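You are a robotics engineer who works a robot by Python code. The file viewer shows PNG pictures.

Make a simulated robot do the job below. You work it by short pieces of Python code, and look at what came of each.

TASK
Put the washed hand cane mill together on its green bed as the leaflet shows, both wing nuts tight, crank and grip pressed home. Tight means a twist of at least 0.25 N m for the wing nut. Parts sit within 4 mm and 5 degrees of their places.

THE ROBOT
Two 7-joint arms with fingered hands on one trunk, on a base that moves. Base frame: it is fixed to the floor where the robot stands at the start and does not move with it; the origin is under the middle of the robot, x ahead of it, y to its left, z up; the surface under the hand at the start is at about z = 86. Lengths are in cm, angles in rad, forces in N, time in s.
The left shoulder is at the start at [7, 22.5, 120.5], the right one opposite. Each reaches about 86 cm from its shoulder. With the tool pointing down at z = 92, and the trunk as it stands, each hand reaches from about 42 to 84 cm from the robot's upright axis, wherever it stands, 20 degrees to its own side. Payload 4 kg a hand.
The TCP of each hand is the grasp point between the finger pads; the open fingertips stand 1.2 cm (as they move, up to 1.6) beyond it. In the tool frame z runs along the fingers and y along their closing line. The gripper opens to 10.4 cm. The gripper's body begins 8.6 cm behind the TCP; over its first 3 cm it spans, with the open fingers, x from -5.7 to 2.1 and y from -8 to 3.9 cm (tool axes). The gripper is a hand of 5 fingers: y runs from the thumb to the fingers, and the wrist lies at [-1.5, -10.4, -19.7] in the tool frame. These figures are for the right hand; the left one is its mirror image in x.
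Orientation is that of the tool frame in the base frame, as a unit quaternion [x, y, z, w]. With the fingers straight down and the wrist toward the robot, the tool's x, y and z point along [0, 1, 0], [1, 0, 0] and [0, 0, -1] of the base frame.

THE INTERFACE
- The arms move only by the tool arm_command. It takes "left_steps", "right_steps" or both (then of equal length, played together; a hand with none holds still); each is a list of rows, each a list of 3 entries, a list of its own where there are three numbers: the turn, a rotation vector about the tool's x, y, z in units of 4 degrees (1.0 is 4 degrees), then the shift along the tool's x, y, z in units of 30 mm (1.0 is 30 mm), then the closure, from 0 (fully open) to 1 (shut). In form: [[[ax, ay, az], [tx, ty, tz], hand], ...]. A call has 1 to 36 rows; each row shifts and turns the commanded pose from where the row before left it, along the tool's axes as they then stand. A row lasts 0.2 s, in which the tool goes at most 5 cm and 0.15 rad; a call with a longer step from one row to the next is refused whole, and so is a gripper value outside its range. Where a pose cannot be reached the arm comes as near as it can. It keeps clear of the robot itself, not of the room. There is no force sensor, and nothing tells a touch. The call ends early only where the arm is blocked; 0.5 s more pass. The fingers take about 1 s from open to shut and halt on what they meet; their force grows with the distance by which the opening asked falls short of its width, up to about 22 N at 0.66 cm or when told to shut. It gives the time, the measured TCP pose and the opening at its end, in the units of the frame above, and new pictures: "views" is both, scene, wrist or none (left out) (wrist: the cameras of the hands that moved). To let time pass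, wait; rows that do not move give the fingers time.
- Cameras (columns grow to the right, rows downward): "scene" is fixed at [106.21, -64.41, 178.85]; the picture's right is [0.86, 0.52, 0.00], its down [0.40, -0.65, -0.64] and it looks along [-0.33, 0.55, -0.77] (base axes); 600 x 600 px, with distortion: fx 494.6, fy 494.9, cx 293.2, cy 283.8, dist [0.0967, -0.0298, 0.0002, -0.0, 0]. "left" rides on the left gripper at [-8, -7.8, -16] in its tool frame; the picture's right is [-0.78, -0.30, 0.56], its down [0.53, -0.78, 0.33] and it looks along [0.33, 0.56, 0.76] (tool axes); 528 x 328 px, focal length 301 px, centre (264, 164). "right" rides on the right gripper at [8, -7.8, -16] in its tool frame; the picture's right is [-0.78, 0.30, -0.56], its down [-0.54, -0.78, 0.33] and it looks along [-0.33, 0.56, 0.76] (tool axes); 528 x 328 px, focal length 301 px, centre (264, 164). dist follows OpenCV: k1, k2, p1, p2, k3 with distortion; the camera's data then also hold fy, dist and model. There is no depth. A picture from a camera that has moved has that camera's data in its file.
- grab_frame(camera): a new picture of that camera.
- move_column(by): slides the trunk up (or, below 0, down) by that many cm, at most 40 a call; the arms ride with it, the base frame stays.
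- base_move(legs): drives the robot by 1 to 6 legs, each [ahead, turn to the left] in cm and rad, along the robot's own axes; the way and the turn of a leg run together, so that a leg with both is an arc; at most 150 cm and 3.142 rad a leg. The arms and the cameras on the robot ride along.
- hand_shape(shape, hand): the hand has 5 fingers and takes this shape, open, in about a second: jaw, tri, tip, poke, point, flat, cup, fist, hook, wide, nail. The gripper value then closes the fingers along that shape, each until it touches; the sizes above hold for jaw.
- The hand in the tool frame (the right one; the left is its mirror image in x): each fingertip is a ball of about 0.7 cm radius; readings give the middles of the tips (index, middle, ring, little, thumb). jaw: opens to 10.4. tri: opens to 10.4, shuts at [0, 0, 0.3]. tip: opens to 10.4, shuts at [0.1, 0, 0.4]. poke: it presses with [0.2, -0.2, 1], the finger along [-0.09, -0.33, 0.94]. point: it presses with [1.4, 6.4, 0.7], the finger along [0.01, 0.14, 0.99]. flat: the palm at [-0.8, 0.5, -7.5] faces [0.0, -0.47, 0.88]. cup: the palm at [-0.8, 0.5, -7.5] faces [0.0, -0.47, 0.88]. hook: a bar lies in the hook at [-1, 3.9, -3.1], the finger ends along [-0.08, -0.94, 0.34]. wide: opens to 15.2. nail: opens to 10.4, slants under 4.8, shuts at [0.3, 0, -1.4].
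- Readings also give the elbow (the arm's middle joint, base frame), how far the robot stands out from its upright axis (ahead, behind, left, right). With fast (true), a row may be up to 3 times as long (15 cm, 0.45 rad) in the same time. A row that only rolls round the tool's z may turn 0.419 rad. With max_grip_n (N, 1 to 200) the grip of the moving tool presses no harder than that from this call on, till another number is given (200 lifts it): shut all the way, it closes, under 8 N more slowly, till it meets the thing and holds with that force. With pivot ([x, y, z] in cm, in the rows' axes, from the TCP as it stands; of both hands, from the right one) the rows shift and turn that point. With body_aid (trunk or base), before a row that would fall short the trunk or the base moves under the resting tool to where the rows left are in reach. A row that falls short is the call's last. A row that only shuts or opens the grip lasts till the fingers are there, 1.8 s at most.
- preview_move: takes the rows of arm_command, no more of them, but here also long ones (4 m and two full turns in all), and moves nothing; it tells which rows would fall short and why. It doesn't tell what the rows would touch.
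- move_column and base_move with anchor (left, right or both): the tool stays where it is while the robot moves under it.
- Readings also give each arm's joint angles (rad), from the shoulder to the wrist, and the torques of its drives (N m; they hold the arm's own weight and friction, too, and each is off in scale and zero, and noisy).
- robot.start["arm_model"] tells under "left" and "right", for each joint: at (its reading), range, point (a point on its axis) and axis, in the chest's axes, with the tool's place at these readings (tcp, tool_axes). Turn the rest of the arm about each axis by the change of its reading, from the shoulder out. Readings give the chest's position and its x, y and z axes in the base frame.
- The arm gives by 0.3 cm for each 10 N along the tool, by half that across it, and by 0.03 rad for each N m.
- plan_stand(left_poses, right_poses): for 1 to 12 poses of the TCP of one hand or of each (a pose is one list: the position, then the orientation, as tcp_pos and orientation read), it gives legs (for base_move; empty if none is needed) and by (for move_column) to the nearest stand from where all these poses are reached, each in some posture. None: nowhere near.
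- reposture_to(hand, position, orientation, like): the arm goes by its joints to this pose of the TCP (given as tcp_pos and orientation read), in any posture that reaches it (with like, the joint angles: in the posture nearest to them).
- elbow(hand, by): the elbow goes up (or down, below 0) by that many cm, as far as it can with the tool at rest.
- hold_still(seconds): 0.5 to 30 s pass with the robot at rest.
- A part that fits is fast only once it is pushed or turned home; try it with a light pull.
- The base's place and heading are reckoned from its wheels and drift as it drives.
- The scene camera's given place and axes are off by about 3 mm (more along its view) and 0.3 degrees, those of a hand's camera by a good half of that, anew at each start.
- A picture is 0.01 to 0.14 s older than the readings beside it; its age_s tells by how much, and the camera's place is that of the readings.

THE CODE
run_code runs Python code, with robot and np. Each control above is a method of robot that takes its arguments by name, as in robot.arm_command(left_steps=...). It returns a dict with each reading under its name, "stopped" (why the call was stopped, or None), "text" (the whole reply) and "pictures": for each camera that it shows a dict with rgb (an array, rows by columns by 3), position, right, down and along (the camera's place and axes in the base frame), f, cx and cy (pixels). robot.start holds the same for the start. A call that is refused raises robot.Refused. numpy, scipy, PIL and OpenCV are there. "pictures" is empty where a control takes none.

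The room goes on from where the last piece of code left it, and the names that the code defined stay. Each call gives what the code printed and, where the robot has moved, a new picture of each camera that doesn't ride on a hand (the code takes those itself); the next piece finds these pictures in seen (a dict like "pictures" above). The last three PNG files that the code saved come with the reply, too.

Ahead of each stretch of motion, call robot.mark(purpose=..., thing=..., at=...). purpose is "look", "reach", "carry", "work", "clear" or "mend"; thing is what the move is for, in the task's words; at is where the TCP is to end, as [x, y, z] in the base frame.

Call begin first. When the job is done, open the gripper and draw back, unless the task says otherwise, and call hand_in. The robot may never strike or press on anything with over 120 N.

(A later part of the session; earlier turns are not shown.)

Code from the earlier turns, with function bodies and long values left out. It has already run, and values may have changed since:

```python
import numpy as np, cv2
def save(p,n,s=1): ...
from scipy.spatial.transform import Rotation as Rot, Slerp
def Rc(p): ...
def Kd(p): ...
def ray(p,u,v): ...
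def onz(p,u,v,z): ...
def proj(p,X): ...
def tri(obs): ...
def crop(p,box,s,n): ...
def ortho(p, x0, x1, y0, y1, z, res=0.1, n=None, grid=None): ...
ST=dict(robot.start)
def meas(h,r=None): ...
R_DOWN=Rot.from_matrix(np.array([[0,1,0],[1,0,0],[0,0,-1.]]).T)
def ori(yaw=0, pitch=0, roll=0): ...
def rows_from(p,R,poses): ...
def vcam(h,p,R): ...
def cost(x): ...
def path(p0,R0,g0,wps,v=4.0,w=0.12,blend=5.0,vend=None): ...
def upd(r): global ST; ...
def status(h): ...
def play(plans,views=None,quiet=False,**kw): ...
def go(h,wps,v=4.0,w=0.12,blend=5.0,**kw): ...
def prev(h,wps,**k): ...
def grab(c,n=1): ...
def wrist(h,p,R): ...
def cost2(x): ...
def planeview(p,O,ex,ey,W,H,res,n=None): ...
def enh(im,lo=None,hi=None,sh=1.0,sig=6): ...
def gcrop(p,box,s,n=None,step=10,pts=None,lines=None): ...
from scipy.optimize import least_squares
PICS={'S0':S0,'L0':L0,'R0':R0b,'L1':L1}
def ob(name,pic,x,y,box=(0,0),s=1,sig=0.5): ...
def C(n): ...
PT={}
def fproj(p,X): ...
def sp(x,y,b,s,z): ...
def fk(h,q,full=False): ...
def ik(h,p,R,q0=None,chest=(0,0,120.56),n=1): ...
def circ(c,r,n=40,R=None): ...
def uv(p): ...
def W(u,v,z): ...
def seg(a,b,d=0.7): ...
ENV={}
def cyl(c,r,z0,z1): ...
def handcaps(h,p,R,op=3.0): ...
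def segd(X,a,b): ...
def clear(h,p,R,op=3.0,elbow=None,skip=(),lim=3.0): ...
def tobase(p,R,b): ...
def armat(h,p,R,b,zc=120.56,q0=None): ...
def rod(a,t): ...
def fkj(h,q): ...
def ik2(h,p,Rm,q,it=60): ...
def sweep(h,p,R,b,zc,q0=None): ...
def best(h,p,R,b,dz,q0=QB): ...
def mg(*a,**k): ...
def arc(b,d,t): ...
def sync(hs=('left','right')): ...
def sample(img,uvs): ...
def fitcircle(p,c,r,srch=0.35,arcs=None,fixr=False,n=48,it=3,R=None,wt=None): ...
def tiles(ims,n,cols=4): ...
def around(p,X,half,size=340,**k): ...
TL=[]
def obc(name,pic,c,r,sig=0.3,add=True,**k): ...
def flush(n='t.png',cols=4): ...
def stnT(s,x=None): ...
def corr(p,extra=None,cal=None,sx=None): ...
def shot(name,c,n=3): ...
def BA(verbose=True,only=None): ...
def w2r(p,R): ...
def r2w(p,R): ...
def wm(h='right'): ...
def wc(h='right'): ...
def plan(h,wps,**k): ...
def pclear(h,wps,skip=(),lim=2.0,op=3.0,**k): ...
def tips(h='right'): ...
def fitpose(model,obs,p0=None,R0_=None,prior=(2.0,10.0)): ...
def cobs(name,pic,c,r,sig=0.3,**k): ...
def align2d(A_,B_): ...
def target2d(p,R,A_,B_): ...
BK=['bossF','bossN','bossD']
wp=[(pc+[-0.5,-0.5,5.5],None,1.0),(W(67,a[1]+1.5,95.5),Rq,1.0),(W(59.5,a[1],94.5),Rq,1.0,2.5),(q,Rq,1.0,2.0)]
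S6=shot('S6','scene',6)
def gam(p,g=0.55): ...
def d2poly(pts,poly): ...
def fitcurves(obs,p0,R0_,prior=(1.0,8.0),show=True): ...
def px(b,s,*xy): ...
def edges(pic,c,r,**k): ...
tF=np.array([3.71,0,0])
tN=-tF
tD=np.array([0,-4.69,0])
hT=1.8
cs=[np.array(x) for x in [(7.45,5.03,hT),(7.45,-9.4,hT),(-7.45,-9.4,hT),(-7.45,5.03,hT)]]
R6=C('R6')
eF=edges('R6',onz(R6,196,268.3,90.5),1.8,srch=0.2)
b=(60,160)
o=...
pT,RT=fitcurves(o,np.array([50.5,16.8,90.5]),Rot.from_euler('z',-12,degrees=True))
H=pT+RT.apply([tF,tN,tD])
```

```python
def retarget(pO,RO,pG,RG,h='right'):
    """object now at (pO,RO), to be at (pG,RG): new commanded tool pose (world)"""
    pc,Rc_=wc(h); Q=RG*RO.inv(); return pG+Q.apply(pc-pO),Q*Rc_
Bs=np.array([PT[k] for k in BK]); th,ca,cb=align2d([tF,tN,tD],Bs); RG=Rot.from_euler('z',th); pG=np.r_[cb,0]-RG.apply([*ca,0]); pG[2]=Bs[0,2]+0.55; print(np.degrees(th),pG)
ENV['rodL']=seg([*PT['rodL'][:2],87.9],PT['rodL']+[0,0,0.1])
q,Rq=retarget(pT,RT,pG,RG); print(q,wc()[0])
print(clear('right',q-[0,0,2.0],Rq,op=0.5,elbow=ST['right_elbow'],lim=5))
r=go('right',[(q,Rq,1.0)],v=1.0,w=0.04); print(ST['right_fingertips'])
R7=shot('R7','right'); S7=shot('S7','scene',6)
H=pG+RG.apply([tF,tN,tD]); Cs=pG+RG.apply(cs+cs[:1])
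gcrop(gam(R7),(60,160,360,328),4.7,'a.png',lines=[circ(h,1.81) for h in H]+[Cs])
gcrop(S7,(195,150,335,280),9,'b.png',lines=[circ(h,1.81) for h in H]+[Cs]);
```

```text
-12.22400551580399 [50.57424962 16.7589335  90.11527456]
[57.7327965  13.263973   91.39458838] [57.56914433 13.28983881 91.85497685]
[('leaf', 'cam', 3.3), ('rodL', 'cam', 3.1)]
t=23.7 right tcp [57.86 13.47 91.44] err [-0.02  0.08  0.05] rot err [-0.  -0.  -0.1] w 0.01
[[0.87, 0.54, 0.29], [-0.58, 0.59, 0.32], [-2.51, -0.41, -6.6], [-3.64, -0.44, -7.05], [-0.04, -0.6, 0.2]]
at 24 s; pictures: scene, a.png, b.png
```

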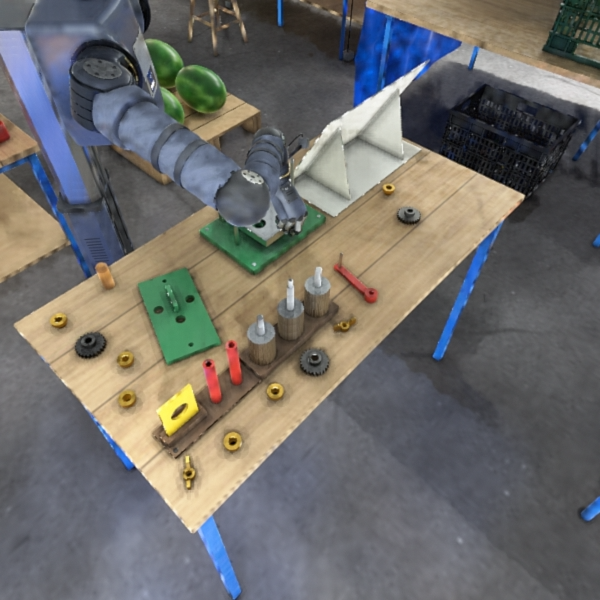

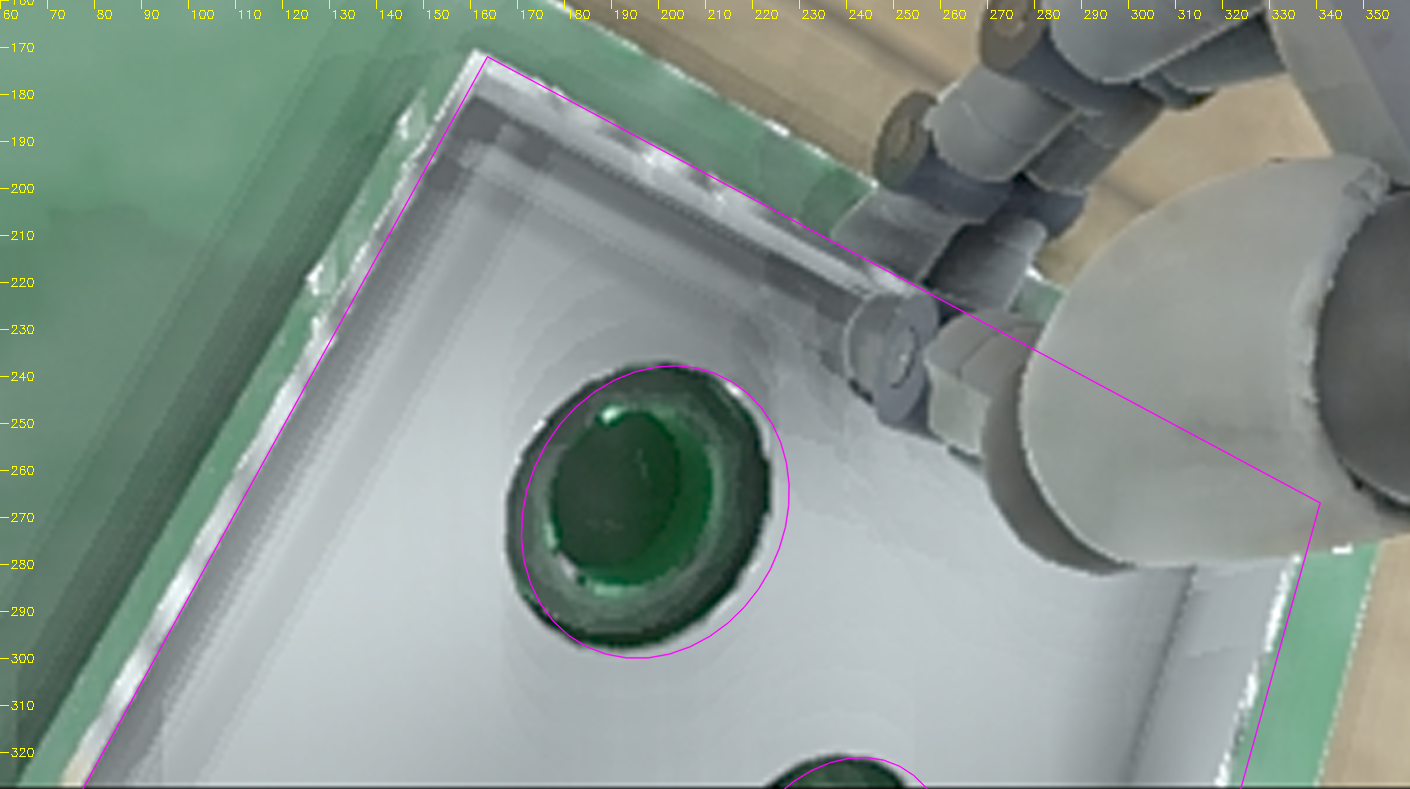

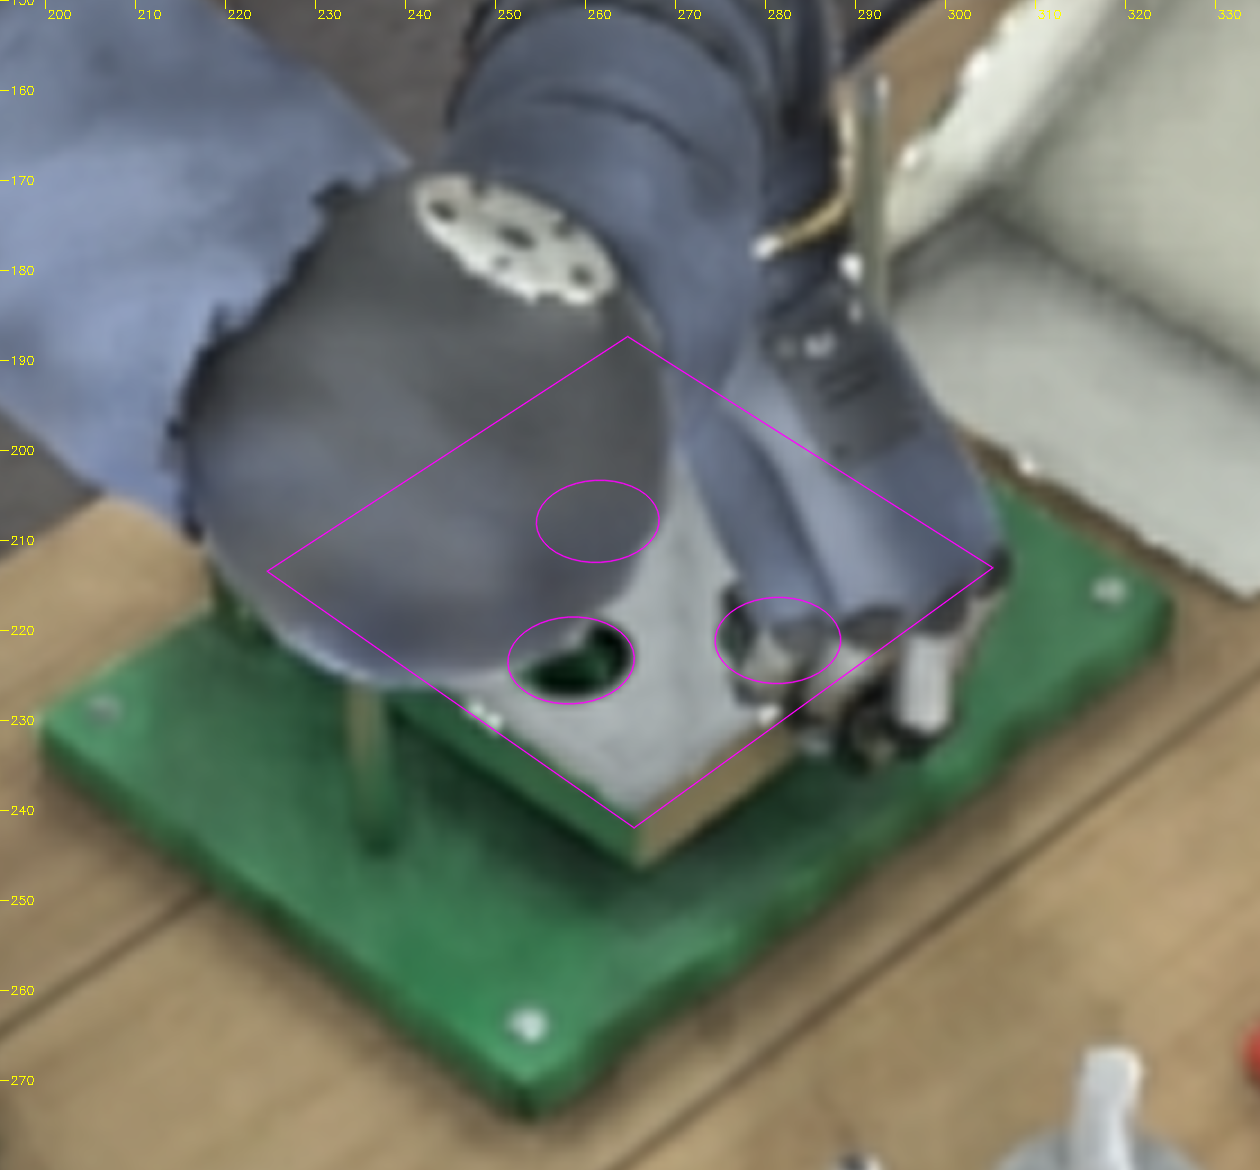

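```python
obc('scrFL','R7',PT['scrFL'],0.5,srch=0.3)
PICS['R7']['rgb0']=PICS['R7']['rgb']; 
obc('bossF','R7',onz(R7,60+634/4.7,160+500/4.7,PT['bossF'][2]),1.13,srch=0.12,wt='sqrt',sig=0.5)
BA(only=['boss','scr']); R7=C('R7')
eF=edges('R7',onz(R7,196,268,90.1),1.8,srch=0.2)
b=(60,160)
o=[(circ(tF,1.81),'R7',eF,1.0),(circ(tD,1.81),'R7',px((210,250),8,120,610,180,577,245,565,300,577,345,612),0.9),
 (np.array([cs[0],cs[3]]),'R7',px(b,7,668,140,505,440,300,800,98,1165),1.0),(np.array([cs[0],cs[1]]),'R7',px(b,7,740,90,900,178,1100,288,1290,395),1.0),
 (np.array([cs[1],cs[2]]),'R7',px((210,250),8,1003,235,960,400,895,612),1.0),
 (cs[1]-[0,0,2.0],'S7',px((195,150),9,638,866),0.8),(circ(tD,1.81),'S7',px((195,150),9,632,655,605,623,570,699,612,688,535,692),0.5)]
pT,RT=fitcurves(o,pG,RG)
H=pT+RT.apply([tF,tN,tD]); print((H-np.array([PT[k] for k in BK])).round(2))
flush()
```

```text
scrFL R7 [60.46 24.75 88.25] r 0.50 rms 0.005
bossF R7 [54.23 16.17 89.57] r 1.10 rms 0.010
cost 15.6 n 85 {'scene': [-0.13, 0.1, 1.02, 0.07, -0.12, 0.12], 'left': [0.07, 0.1, -0.09, 0.14, -0.11, 0.05], 'right': [-0.07, -0.11, -0.27, 0.02, -0.12, -0.25]} {'B': [-0.16, -0.12, -0.06]}
  bossF [54.2  15.97 89.45] 4
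  bossD [49.59 12.17 89.45] 2
  bossN [46.98 17.54 89.46] 2
  scrFL [60.46 24.61 88.17] 4
  scrFR [55.38  1.16 88.17] 3
R7 [54.21 16.07 90.1 ] r 1.78
pose [50.58 16.82 89.98] euler zyx [-12.58   0.03  -0.18] sd [0.01 0.03 0.07 0.52 1.07 0.29] rms [0.5, 0.3, 1.1, 0.5, 1.0, 1.2, 0.5]
[[ 0.    0.04  0.53]
 [-0.02  0.09  0.53]
 [-0.04  0.06  0.54]]
at 24 s; pictures: t.png
```

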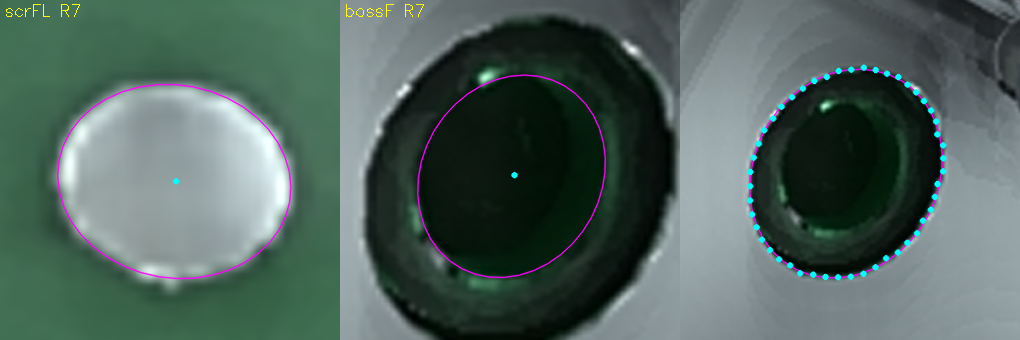

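```python
def rel(d,h='right',g=None,R=None,**k):
    p,Rc_=wc(h); return go(h,[(p+np.array(d,float),R if R is not None else Rc_,g)],**k)
r=rel([0.02,-0.05,-1.1],v=0.5); print(ST['right_fingertips'])
R8=shot('R8','right'); S8=shot('S8','scene',4)
gcrop(gam(R8),(60,160,360,328),4.7,'a.png')
gcrop(S8,(195,150,335,280),7,'b.png');
```

```text
t=24.6 right tcp [58.09 13.44 90.3 ] err [0.19 0.1  0.01] rot err [-0.1 -0.1 -0. ] w 0.01
[[0.87, 0.54, 0.29], [-0.58, 0.59, 0.32], [-2.51, -0.41, -6.6], [-3.64, -0.44, -7.05], [-0.04, -0.6, 0.2]]
at 25 s; pictures: scene, a.png, b.png
```

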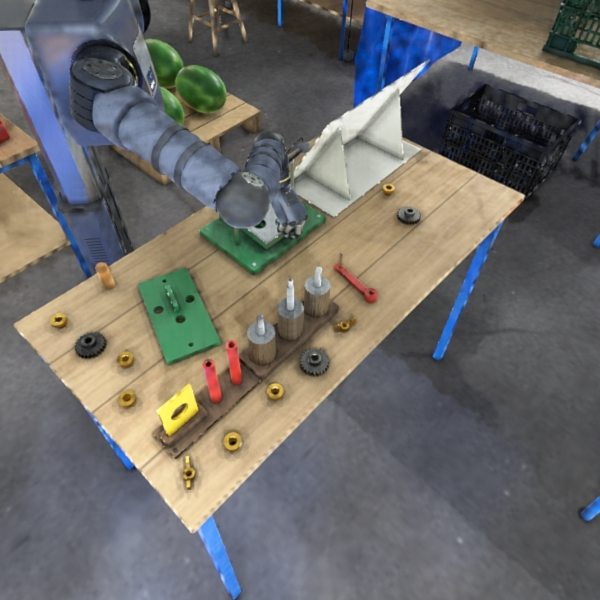

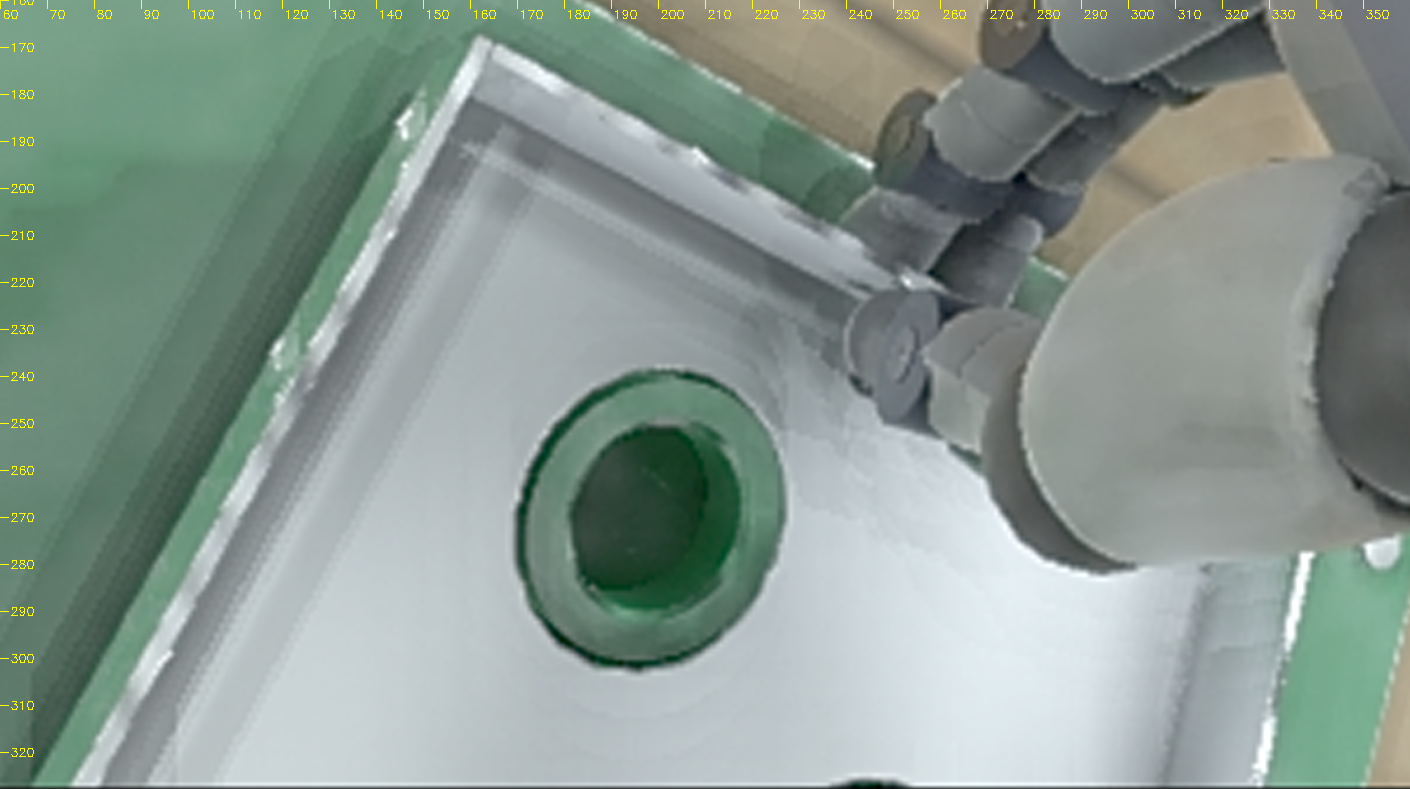

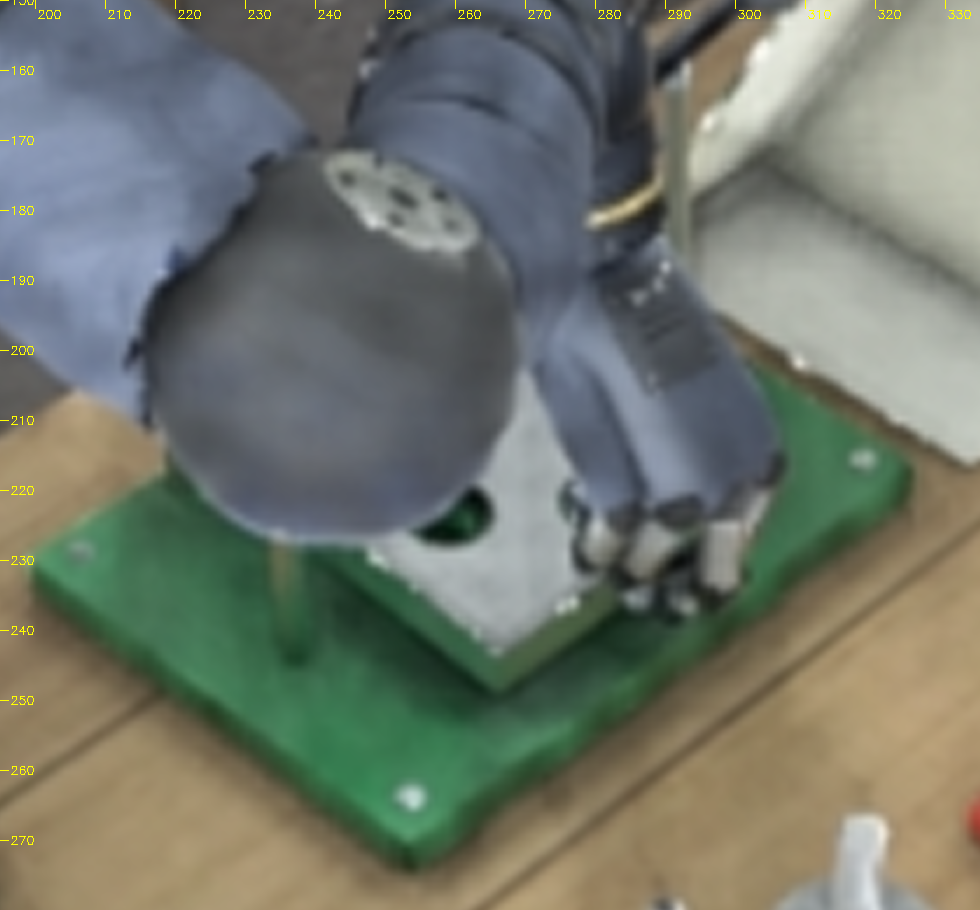

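```python
obc('scrFL','R8',PT['scrFL'],0.5,srch=0.3)
obc('bossF','R8',onz(R8,60+655/4.7,160+517/4.7,PT['bossF'][2]),1.1,srch=0.12,wt='sqrt',sig=0.5)
BA(only=['boss','scr']); R8=C('R8')
eF=edges('R8',onz(R8,198.5,270.5,89.3),1.8,srch=0.15)
b=(60,160);s=4.7
o=[(circ(tF,1.81),'R8',eF,1.0),(circ(tD,1.81),'R8',px(b,s,868,780),0.9),
 (np.array([cs[0],cs[3]]),'R8',px(b,s,470,55,310,340,160,635,75,785),1.0),(np.array([cs[0],cs[1]]),'R8',px(b,s,500,42,700,150,915,275),1.0),
 (np.array([cs[1],cs[2]]),'R8',px(b,s,1311,557,1290,660,1265,780),1.0),
 (cs[1]-[0,0,2.0],'S8',px((195,150),7,500,692),0.8),(circ(tD,1.81),'S8',px((195,150),7,493,512,470,487,445,544,477,536,420,540),0.5)]
pT,RT=fitcurves(o,pG-[0,0,0.6],RG)
H=pT+RT.apply([tF,tN,tD]); print((H-np.array([PT[k] for k in BK])).round(2)); print([uv(x).round(2) for x in pT+RT.apply(np.array(cs)-[0,0,2.0])])
SC=C('S1')
for z in (89.5,90,90.5): print(z,[uv(onz(SC,195+x/9,150+y/9,z)).round(2).tolist() for x,y in [(213,560),(437,416),(472,443),(247,590),(252,557),(436,438)]])
print('bottom',[uv(onz(SC,195+x/9,150+y/9,87.9)).round(2).tolist() for x,y in [(255,640),(478,490)]])
gcrop(gam(R8),(0,0,528,328),2.5,'a.png',step=20)
gcrop(gam(C('S1')),(210,188,256,228),22,'b.png')
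flush()
```

```text
scrFL R8 [60.45 24.57 88.17] r 0.50 rms 0.005
bossF R8 [54.22 16.02 89.45] r 1.11 rms 0.012
cost 16.9 n 89 {'scene': [-0.14, 0.08, 1.01, 0.09, -0.13, 0.13], 'left': [0.07, 0.11, -0.09, 0.14, -0.12, 0.04], 'right': [-0.06, -0.11, -0.27, 0.02, -0.13, -0.24]} {'B': [-0.16, -0.09, -0.07]}
  bossF [54.19 15.98 89.4 ] 5
  bossD [49.59 12.18 89.4 ] 2
  bossN [46.97 17.54 89.4 ] 2
  scrFL [60.46 24.62 88.15] 5
  scrFR [55.38  1.16 88.14] 3
R8 [54.17 15.97 89.3 ] r 1.82
pose [50.63 16.9  89.96] euler zyx [-12.77   5.6    0.09] sd [0.01 0.03 0.08 0.49 1.12 0.36] rms [0.3, 0.4, 1.1, 0.9, 0.7, 0.8, 1.1]
[[0.03 0.1  0.2 ]
 [0.05 0.17 0.91]
 [0.   0.15 0.55]]
[array([53.36, 32.17, 89.04]), array([53.21, 17.74, 89.02]), array([38.38, 17.89, 90.47]), array([38.53, 32.32, 90.49])]
89.5 [[34.87, 18.43, 89.5], [34.89, 27.39, 89.5], [36.55, 27.27, 89.5], [36.56, 18.25, 89.5], [35.6, 19.3, 89.5], [35.6, 26.68, 89.5]]
90 [[35.34, 18.1, 90.0], [35.35, 27.01, 90.0], [37.01, 26.89, 90.0], [37.02, 17.92, 90.0], [36.06, 18.97, 90.0], [36.06, 26.3, 90.0]]
90.5 [[35.8, 17.77, 90.5], [35.81, 26.63, 90.5], [37.46, 26.51, 90.5], [37.47, 17.59, 90.5], [36.52, 18.63, 90.5], [36.52, 25.92, 90.5]]
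bottom [[36.91, 18.03, 87.9], [36.81, 27.13, 87.9]]
at 25 s; pictures: a.png, b.png, t.png
```

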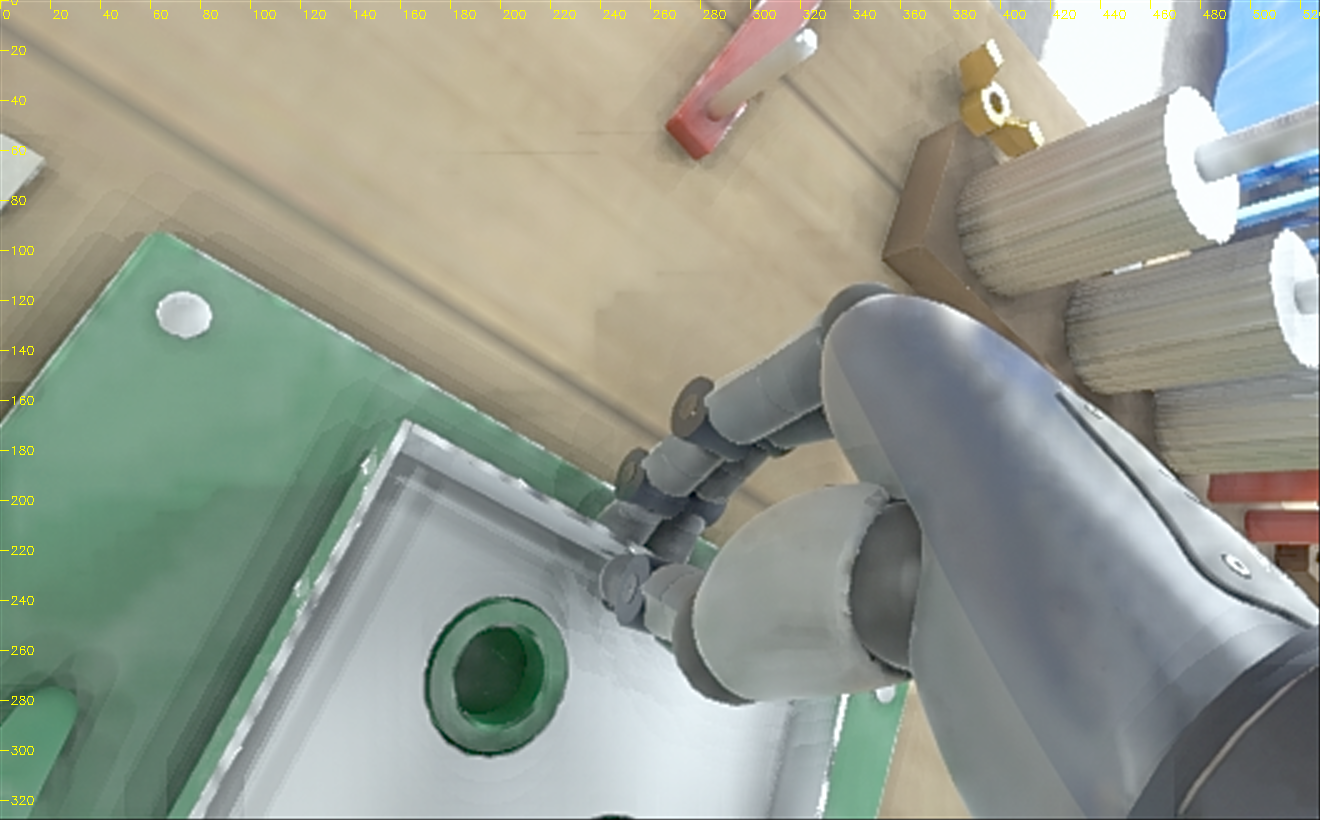

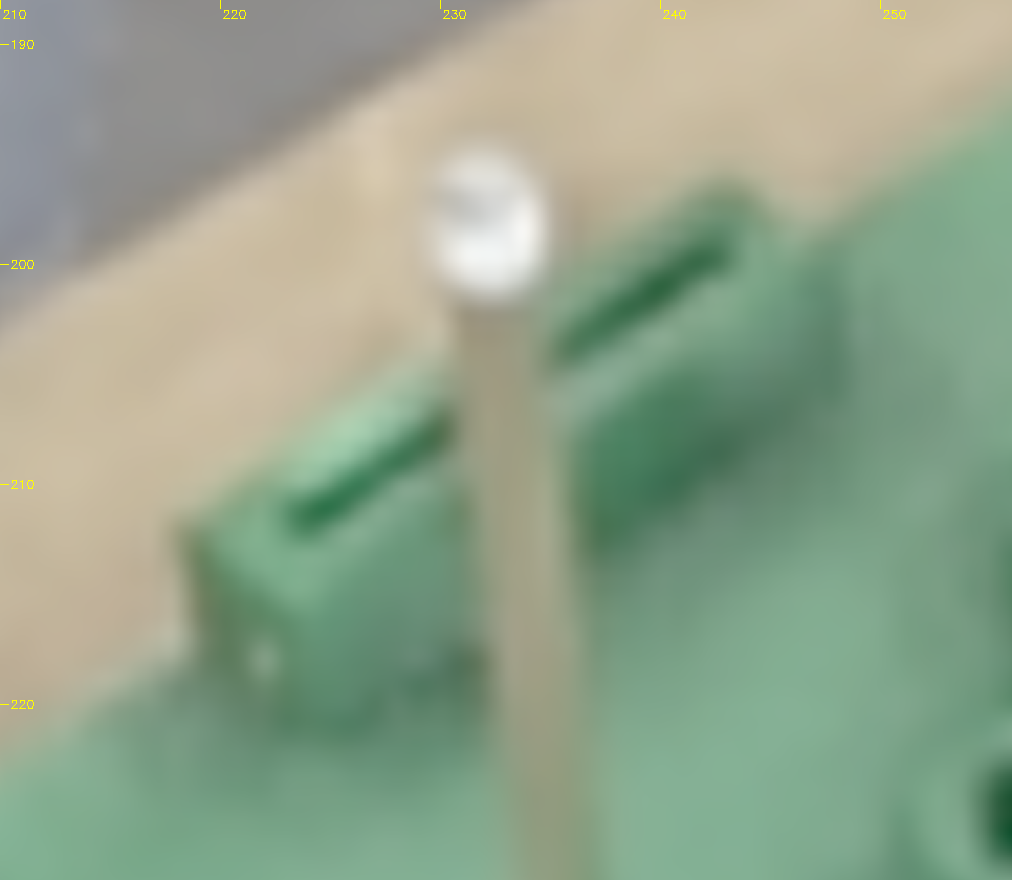

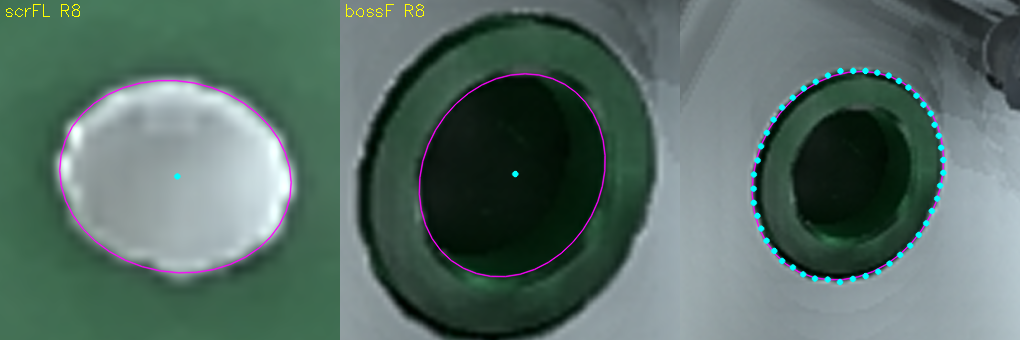

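```python
Bs=np.array([PT[k] for k in BK]); th,ca,cb=align2d([tF,tN,tD],Bs); RG=Rot.from_euler('z',th); pG=np.r_[cb,0]-RG.apply([*ca,0])
pG[2]=Bs[0,2]+0.45
q1,Rq1=retarget(pT,RT,pG+[0,0,0.15],RG*Rot.from_euler('y',4,degrees=True))
q2,Rq2=retarget(pT,RT,pG-[0,0,0.55],RG*Rot.from_euler('y',1.5,degrees=True))
print(wc()[0],q1,q2)
robot.mark(purpose='mend',thing='juice tray',at=[float(x) for x in q2])
r=go('right',[(q1,Rq1,1.0),(q2,Rq2,1.0)],v=0.3,w=0.02,blend=0.1)
R9=shot('R9','right'); S9=shot('S9','scene',4)
gcrop(gam(R9),(60,160,360,328),4.7,'a.png')
gcrop(S9,(195,150,335,280),7,'b.png');
```

```text
[57.75828176 13.19414165 90.29458838] [57.73806005 13.12824822 90.55540863] [57.70702955 13.13497988 90.19351377]
t=25.9 right tcp [57.98 13.33 90.38] err [0.13 0.05 0.19] rot err [ 0.3 -0.   0.1] w 0.02
at 26 s; pictures: scene, a.png, b.png
```

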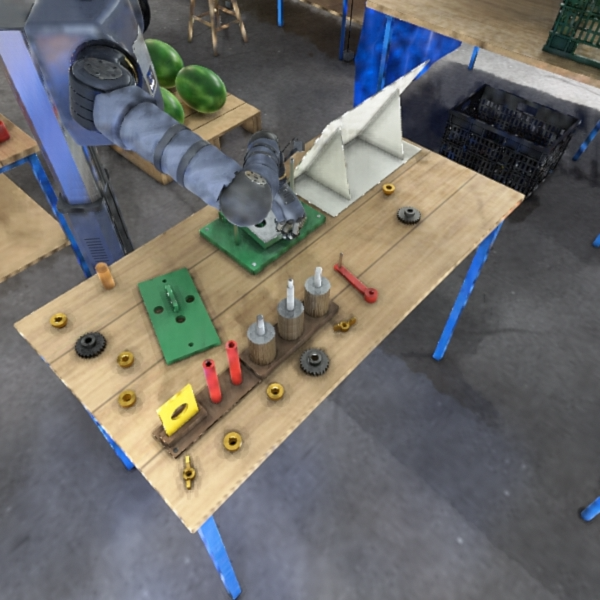

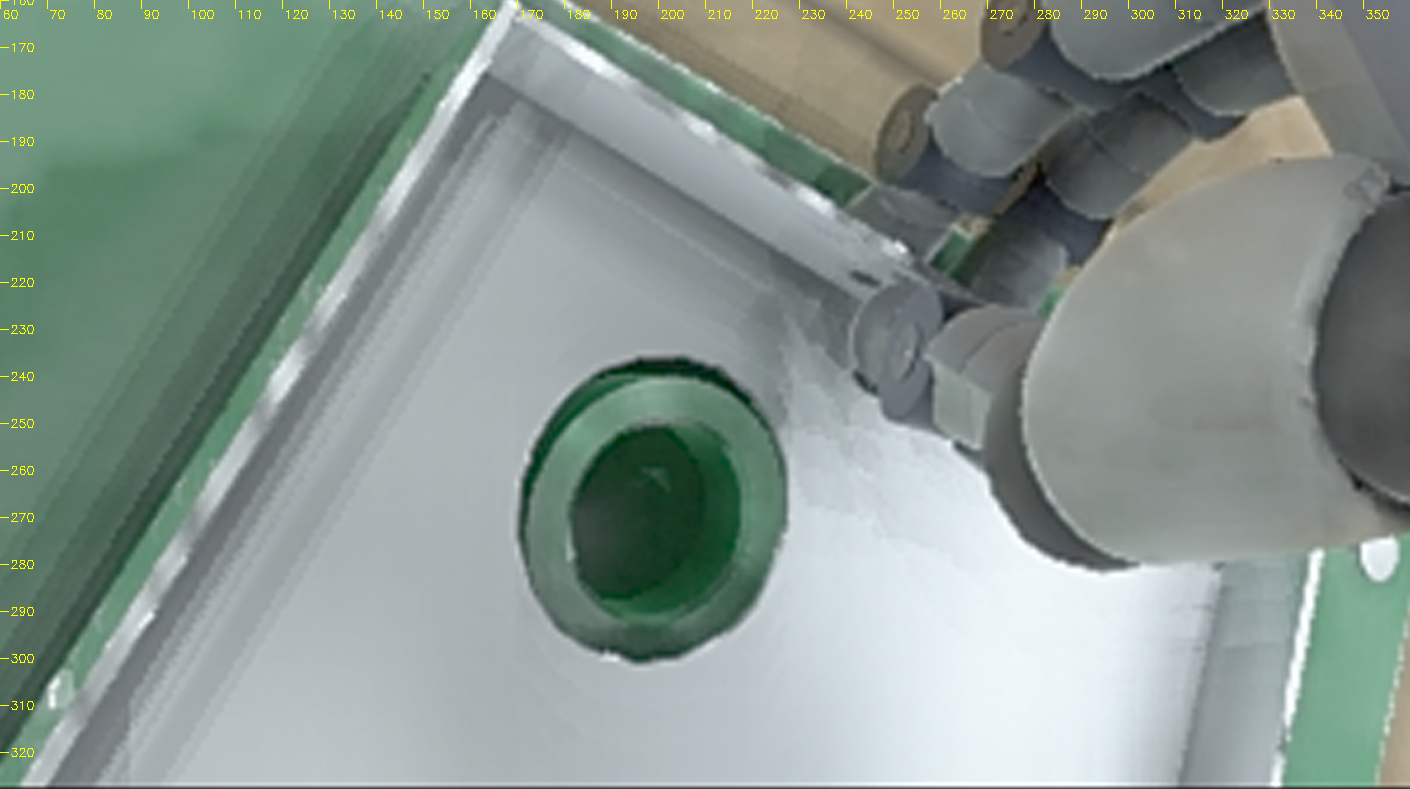

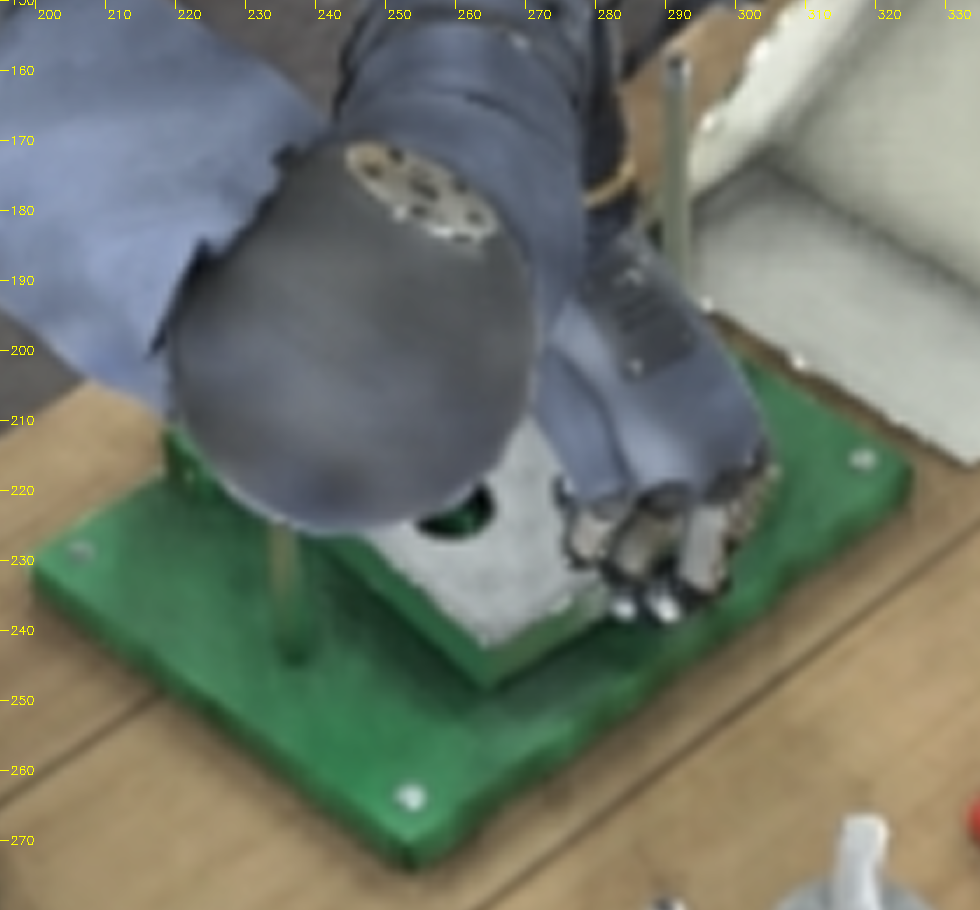

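```python
obc('scrFL','R9',PT['scrFL'],0.5,srch=0.3)
obc('bossF','R9',onz(R9,60+655/4.7,160+520/4.7,PT['bossF'][2]),1.1,srch=0.12,wt='sqrt',sig=0.5)
ob('scrFR','R9',1380,556,(60,160),4.7,1.0)
BA(only=['boss','scr']); R9=C('R9')
eF=edges('R9',onz(R9,199,268.5,89.5),1.8,srch=0.15,arcs=[(-30,200)])
b=(60,160);s=4.7
o=[(circ(tF,1.81),'R9',eF,1.0),(circ(tF,1.81),'R9',px(b,s,620,661,690,655,787,480,770,565),0.7),
 (np.array([cs[0],cs[3]]),'R9',px(b,s,490,30,310,315,140,600,22,785),1.0),(np.array([cs[0],cs[1]]),'R9',px(b,s,560,22,710,120,905,245),1.0),
 (np.array([cs[1],cs[2]]),'R9',px(b,s,1323,553,1305,660,1282,780),1.0),
 (cs[1]-[0,0,2.0],'S9',px((195,150),7,488,687),0.8),(circ(tD,1.81),'S9',px((195,150),7,495,508,445,538,477,530,420,532),0.5)]
pT,RT=fitcurves(o,pG-[0,0,0.3],RG*Rot.from_euler('y',6,degrees=True))
H=pT+RT.apply([tF,tN,tD]); print((H-np.array([PT[k] for k in BK])).round(2)); print([uv(x).round(2) for x in pT+RT.apply(np.array(cs)-[0,0,2.0])])
print(ST['right_fingertips'],ST['right_joint torques']); print([uv(t).round(2) for t in tips()])
pw,Rw=wm(); print('tray in tool',(Rw.inv()*RT).as_euler('ZYX',degrees=True), 'hand',(Rw*R_DOWN.inv()).as_euler('ZYX',degrees=True))
Cs=pT+RT.apply(cs+cs[:1])
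gcrop(gam(R9),(0,100,400,328),3.4,'a.png',lines=[circ(h,1.81,R=RT) for h in H]+[Cs])
gcrop(gam(S9),(215,190,315,260),12,'b.png',lines=[circ(h,1.81,R=RT) for h in H]+[Cs,Cs-RT.apply([0,0,2.0])])
flush()
```

```text
scrFL R9 [60.45 24.62 88.15] r 0.49 rms 0.005
bossF R9 [54.18 16.04 89.4 ] r 1.12 rms 0.014
cost 17.9 n 95 {'scene': [-0.14, 0.09, 0.98, 0.09, -0.14, 0.13], 'left': [0.07, 0.11, -0.07, 0.14, -0.11, 0.04], 'right': [-0.06, -0.11, -0.27, 0.01, -0.12, -0.24]} {'B': [-0.13, -0.11, -0.04]}
  bossF [54.21 16.   89.37] 6
  bossD [49.6  12.19 89.38] 2
  bossN [46.99 17.56 89.38] 2
  scrFL [60.47 24.63 88.15] 6
  scrFR [55.38  1.17 88.15] 4
R9 [54.37 16.08 89.5 ] r 1.79
pose [50.83 17.15 90.1 ] euler zyx [-15.92   6.12  -0.35] sd [0.02 0.03 0.09 0.47 1.14 0.38] rms [0.5, 1.4, 0.7, 1.0, 0.7, 0.5, 0.6]
[[ 0.17  0.14  0.34]
 [ 0.3   0.59  1.12]
 [-0.05  0.44  0.76]]
[array([53.76, 32.04, 89.08]), array([52.83, 17.64, 89.17]), array([38.05, 18.6 , 90.76]), array([38.97, 33.  , 90.67])]
[[0.77, 0.58, 0.22], [-0.95, 0.63, 0.37], [-2.51, -0.41, -6.6], [-3.64, -0.44, -7.05], [-0.07, -0.47, 0.25]] [11.02, 1.85, 4.99, 0.77, -0.4, -0.3, 0.1]
[array([54.34, 25.84, 90.02]), array([54.27, 24.11, 89.99]), array([54.24, 23.04, 97.12]), array([54.22, 21.94, 97.65]), array([53.25, 25.06, 90.21])]
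tray in tool [  90.34279637    2.48399691 -176.34374992] hand [-15.74807843   8.62465314  -3.98042252]
at 26 s; pictures: a.png, b.png, t.png
```

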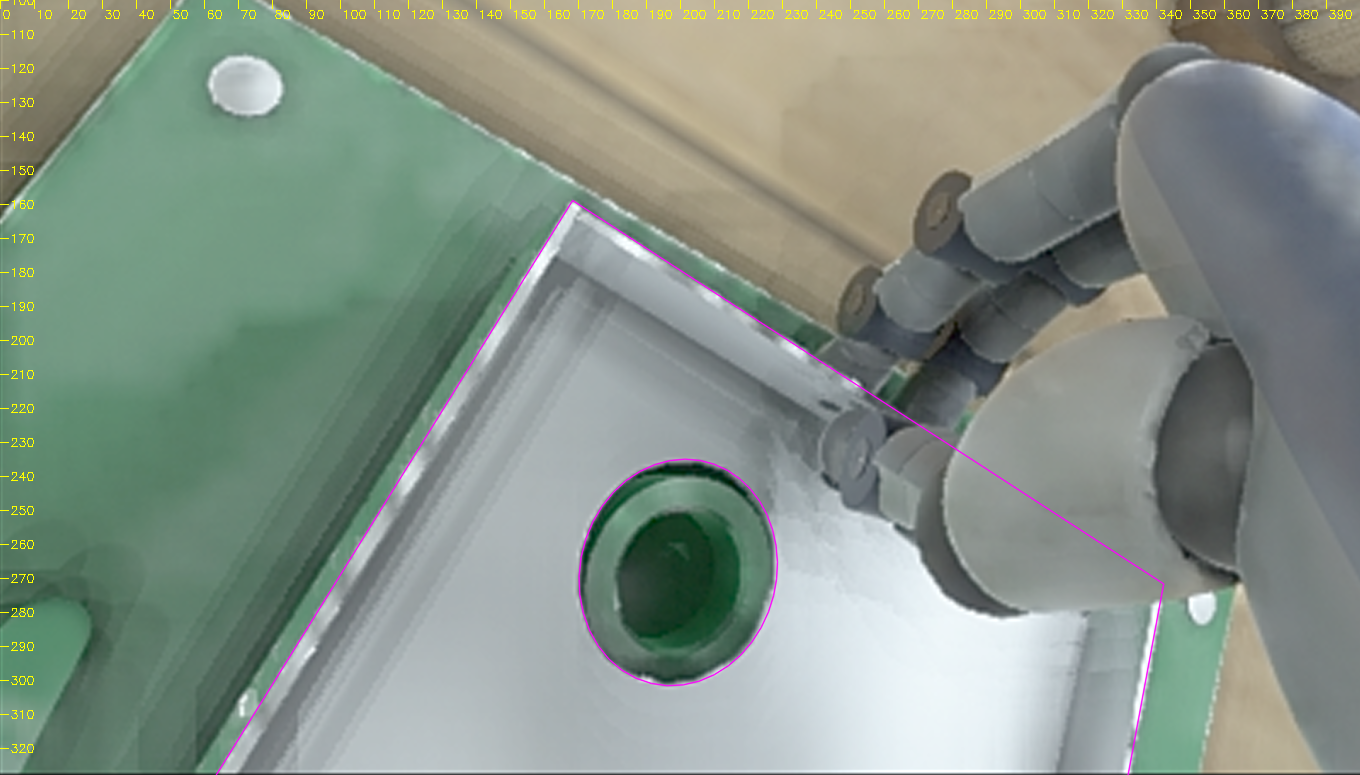

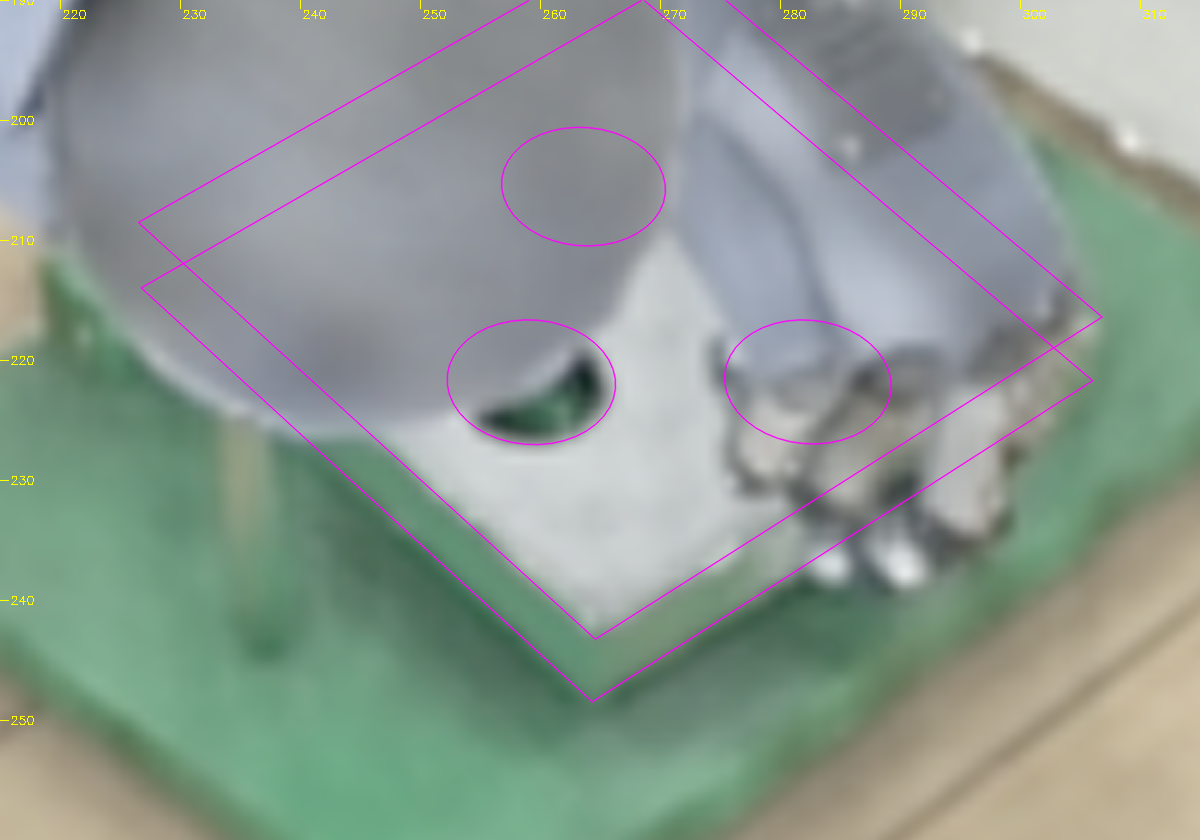

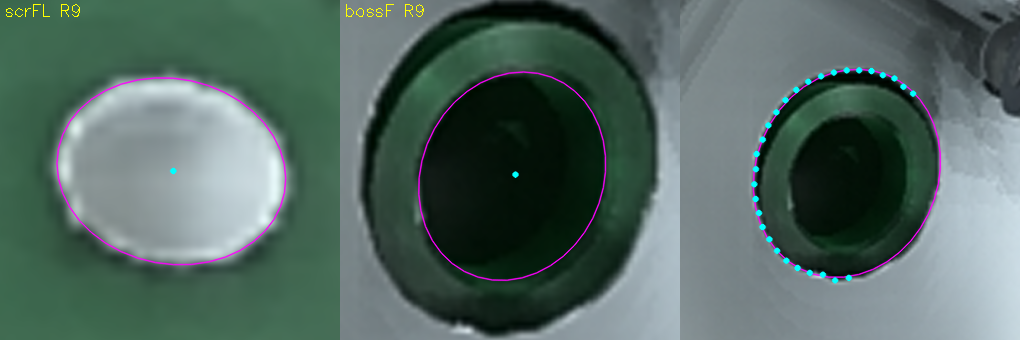

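```python
Bs=np.array([PT[k] for k in BK]); th,ca,cb=align2d([tF,tN,tD],Bs); RG=Rot.from_euler('z',th); pG=np.r_[cb,0]-RG.apply([*ca,0]); pG[2]=Bs[0,2]
pc,Rc_=wc()
q2,Rq2=retarget(pT,RT,pG+[0,0,0.55],RG*Rot.from_euler('y',0.5,degrees=True))
print(pc,q2,clear('right',q2-[0,0,1.2],Rq2,op=0.5,elbow=ST['right_elbow'],lim=5))
r=go('right',[(pc+[0,0,0.4],Rc_,1.0),(q2,Rq2,1.0)],v=0.6,w=0.03,blend=0.2); print(ST['right_fingertips'])
R10=shot('R10','right'); S10=shot('S10','scene',4)
gcrop(gam(R10),(60,140,360,328),4.7,'a.png')
gcrop(gam(S10),(215,190,315,260),12,'b.png');
```

```text
[57.7241564  13.14140223 90.19351377] [57.68416014 13.22971086 90.75620003] [('leaf', 'cam', 3.9), ('rodL', 'cam', 0.8)]
t=27.4 right tcp [57.8  13.39 90.67] err [-0.01  0.02 -0.09] rot err [0.1 0.1 0.1] w 0.01
[[0.93, 0.65, 0.28], [-0.93, 0.54, 0.37], [-2.51, -0.41, -6.6], [-3.64, -0.44, -7.05], [0.1, -0.51, 0.2]]
at 27 s; pictures: scene, a.png, b.png
```

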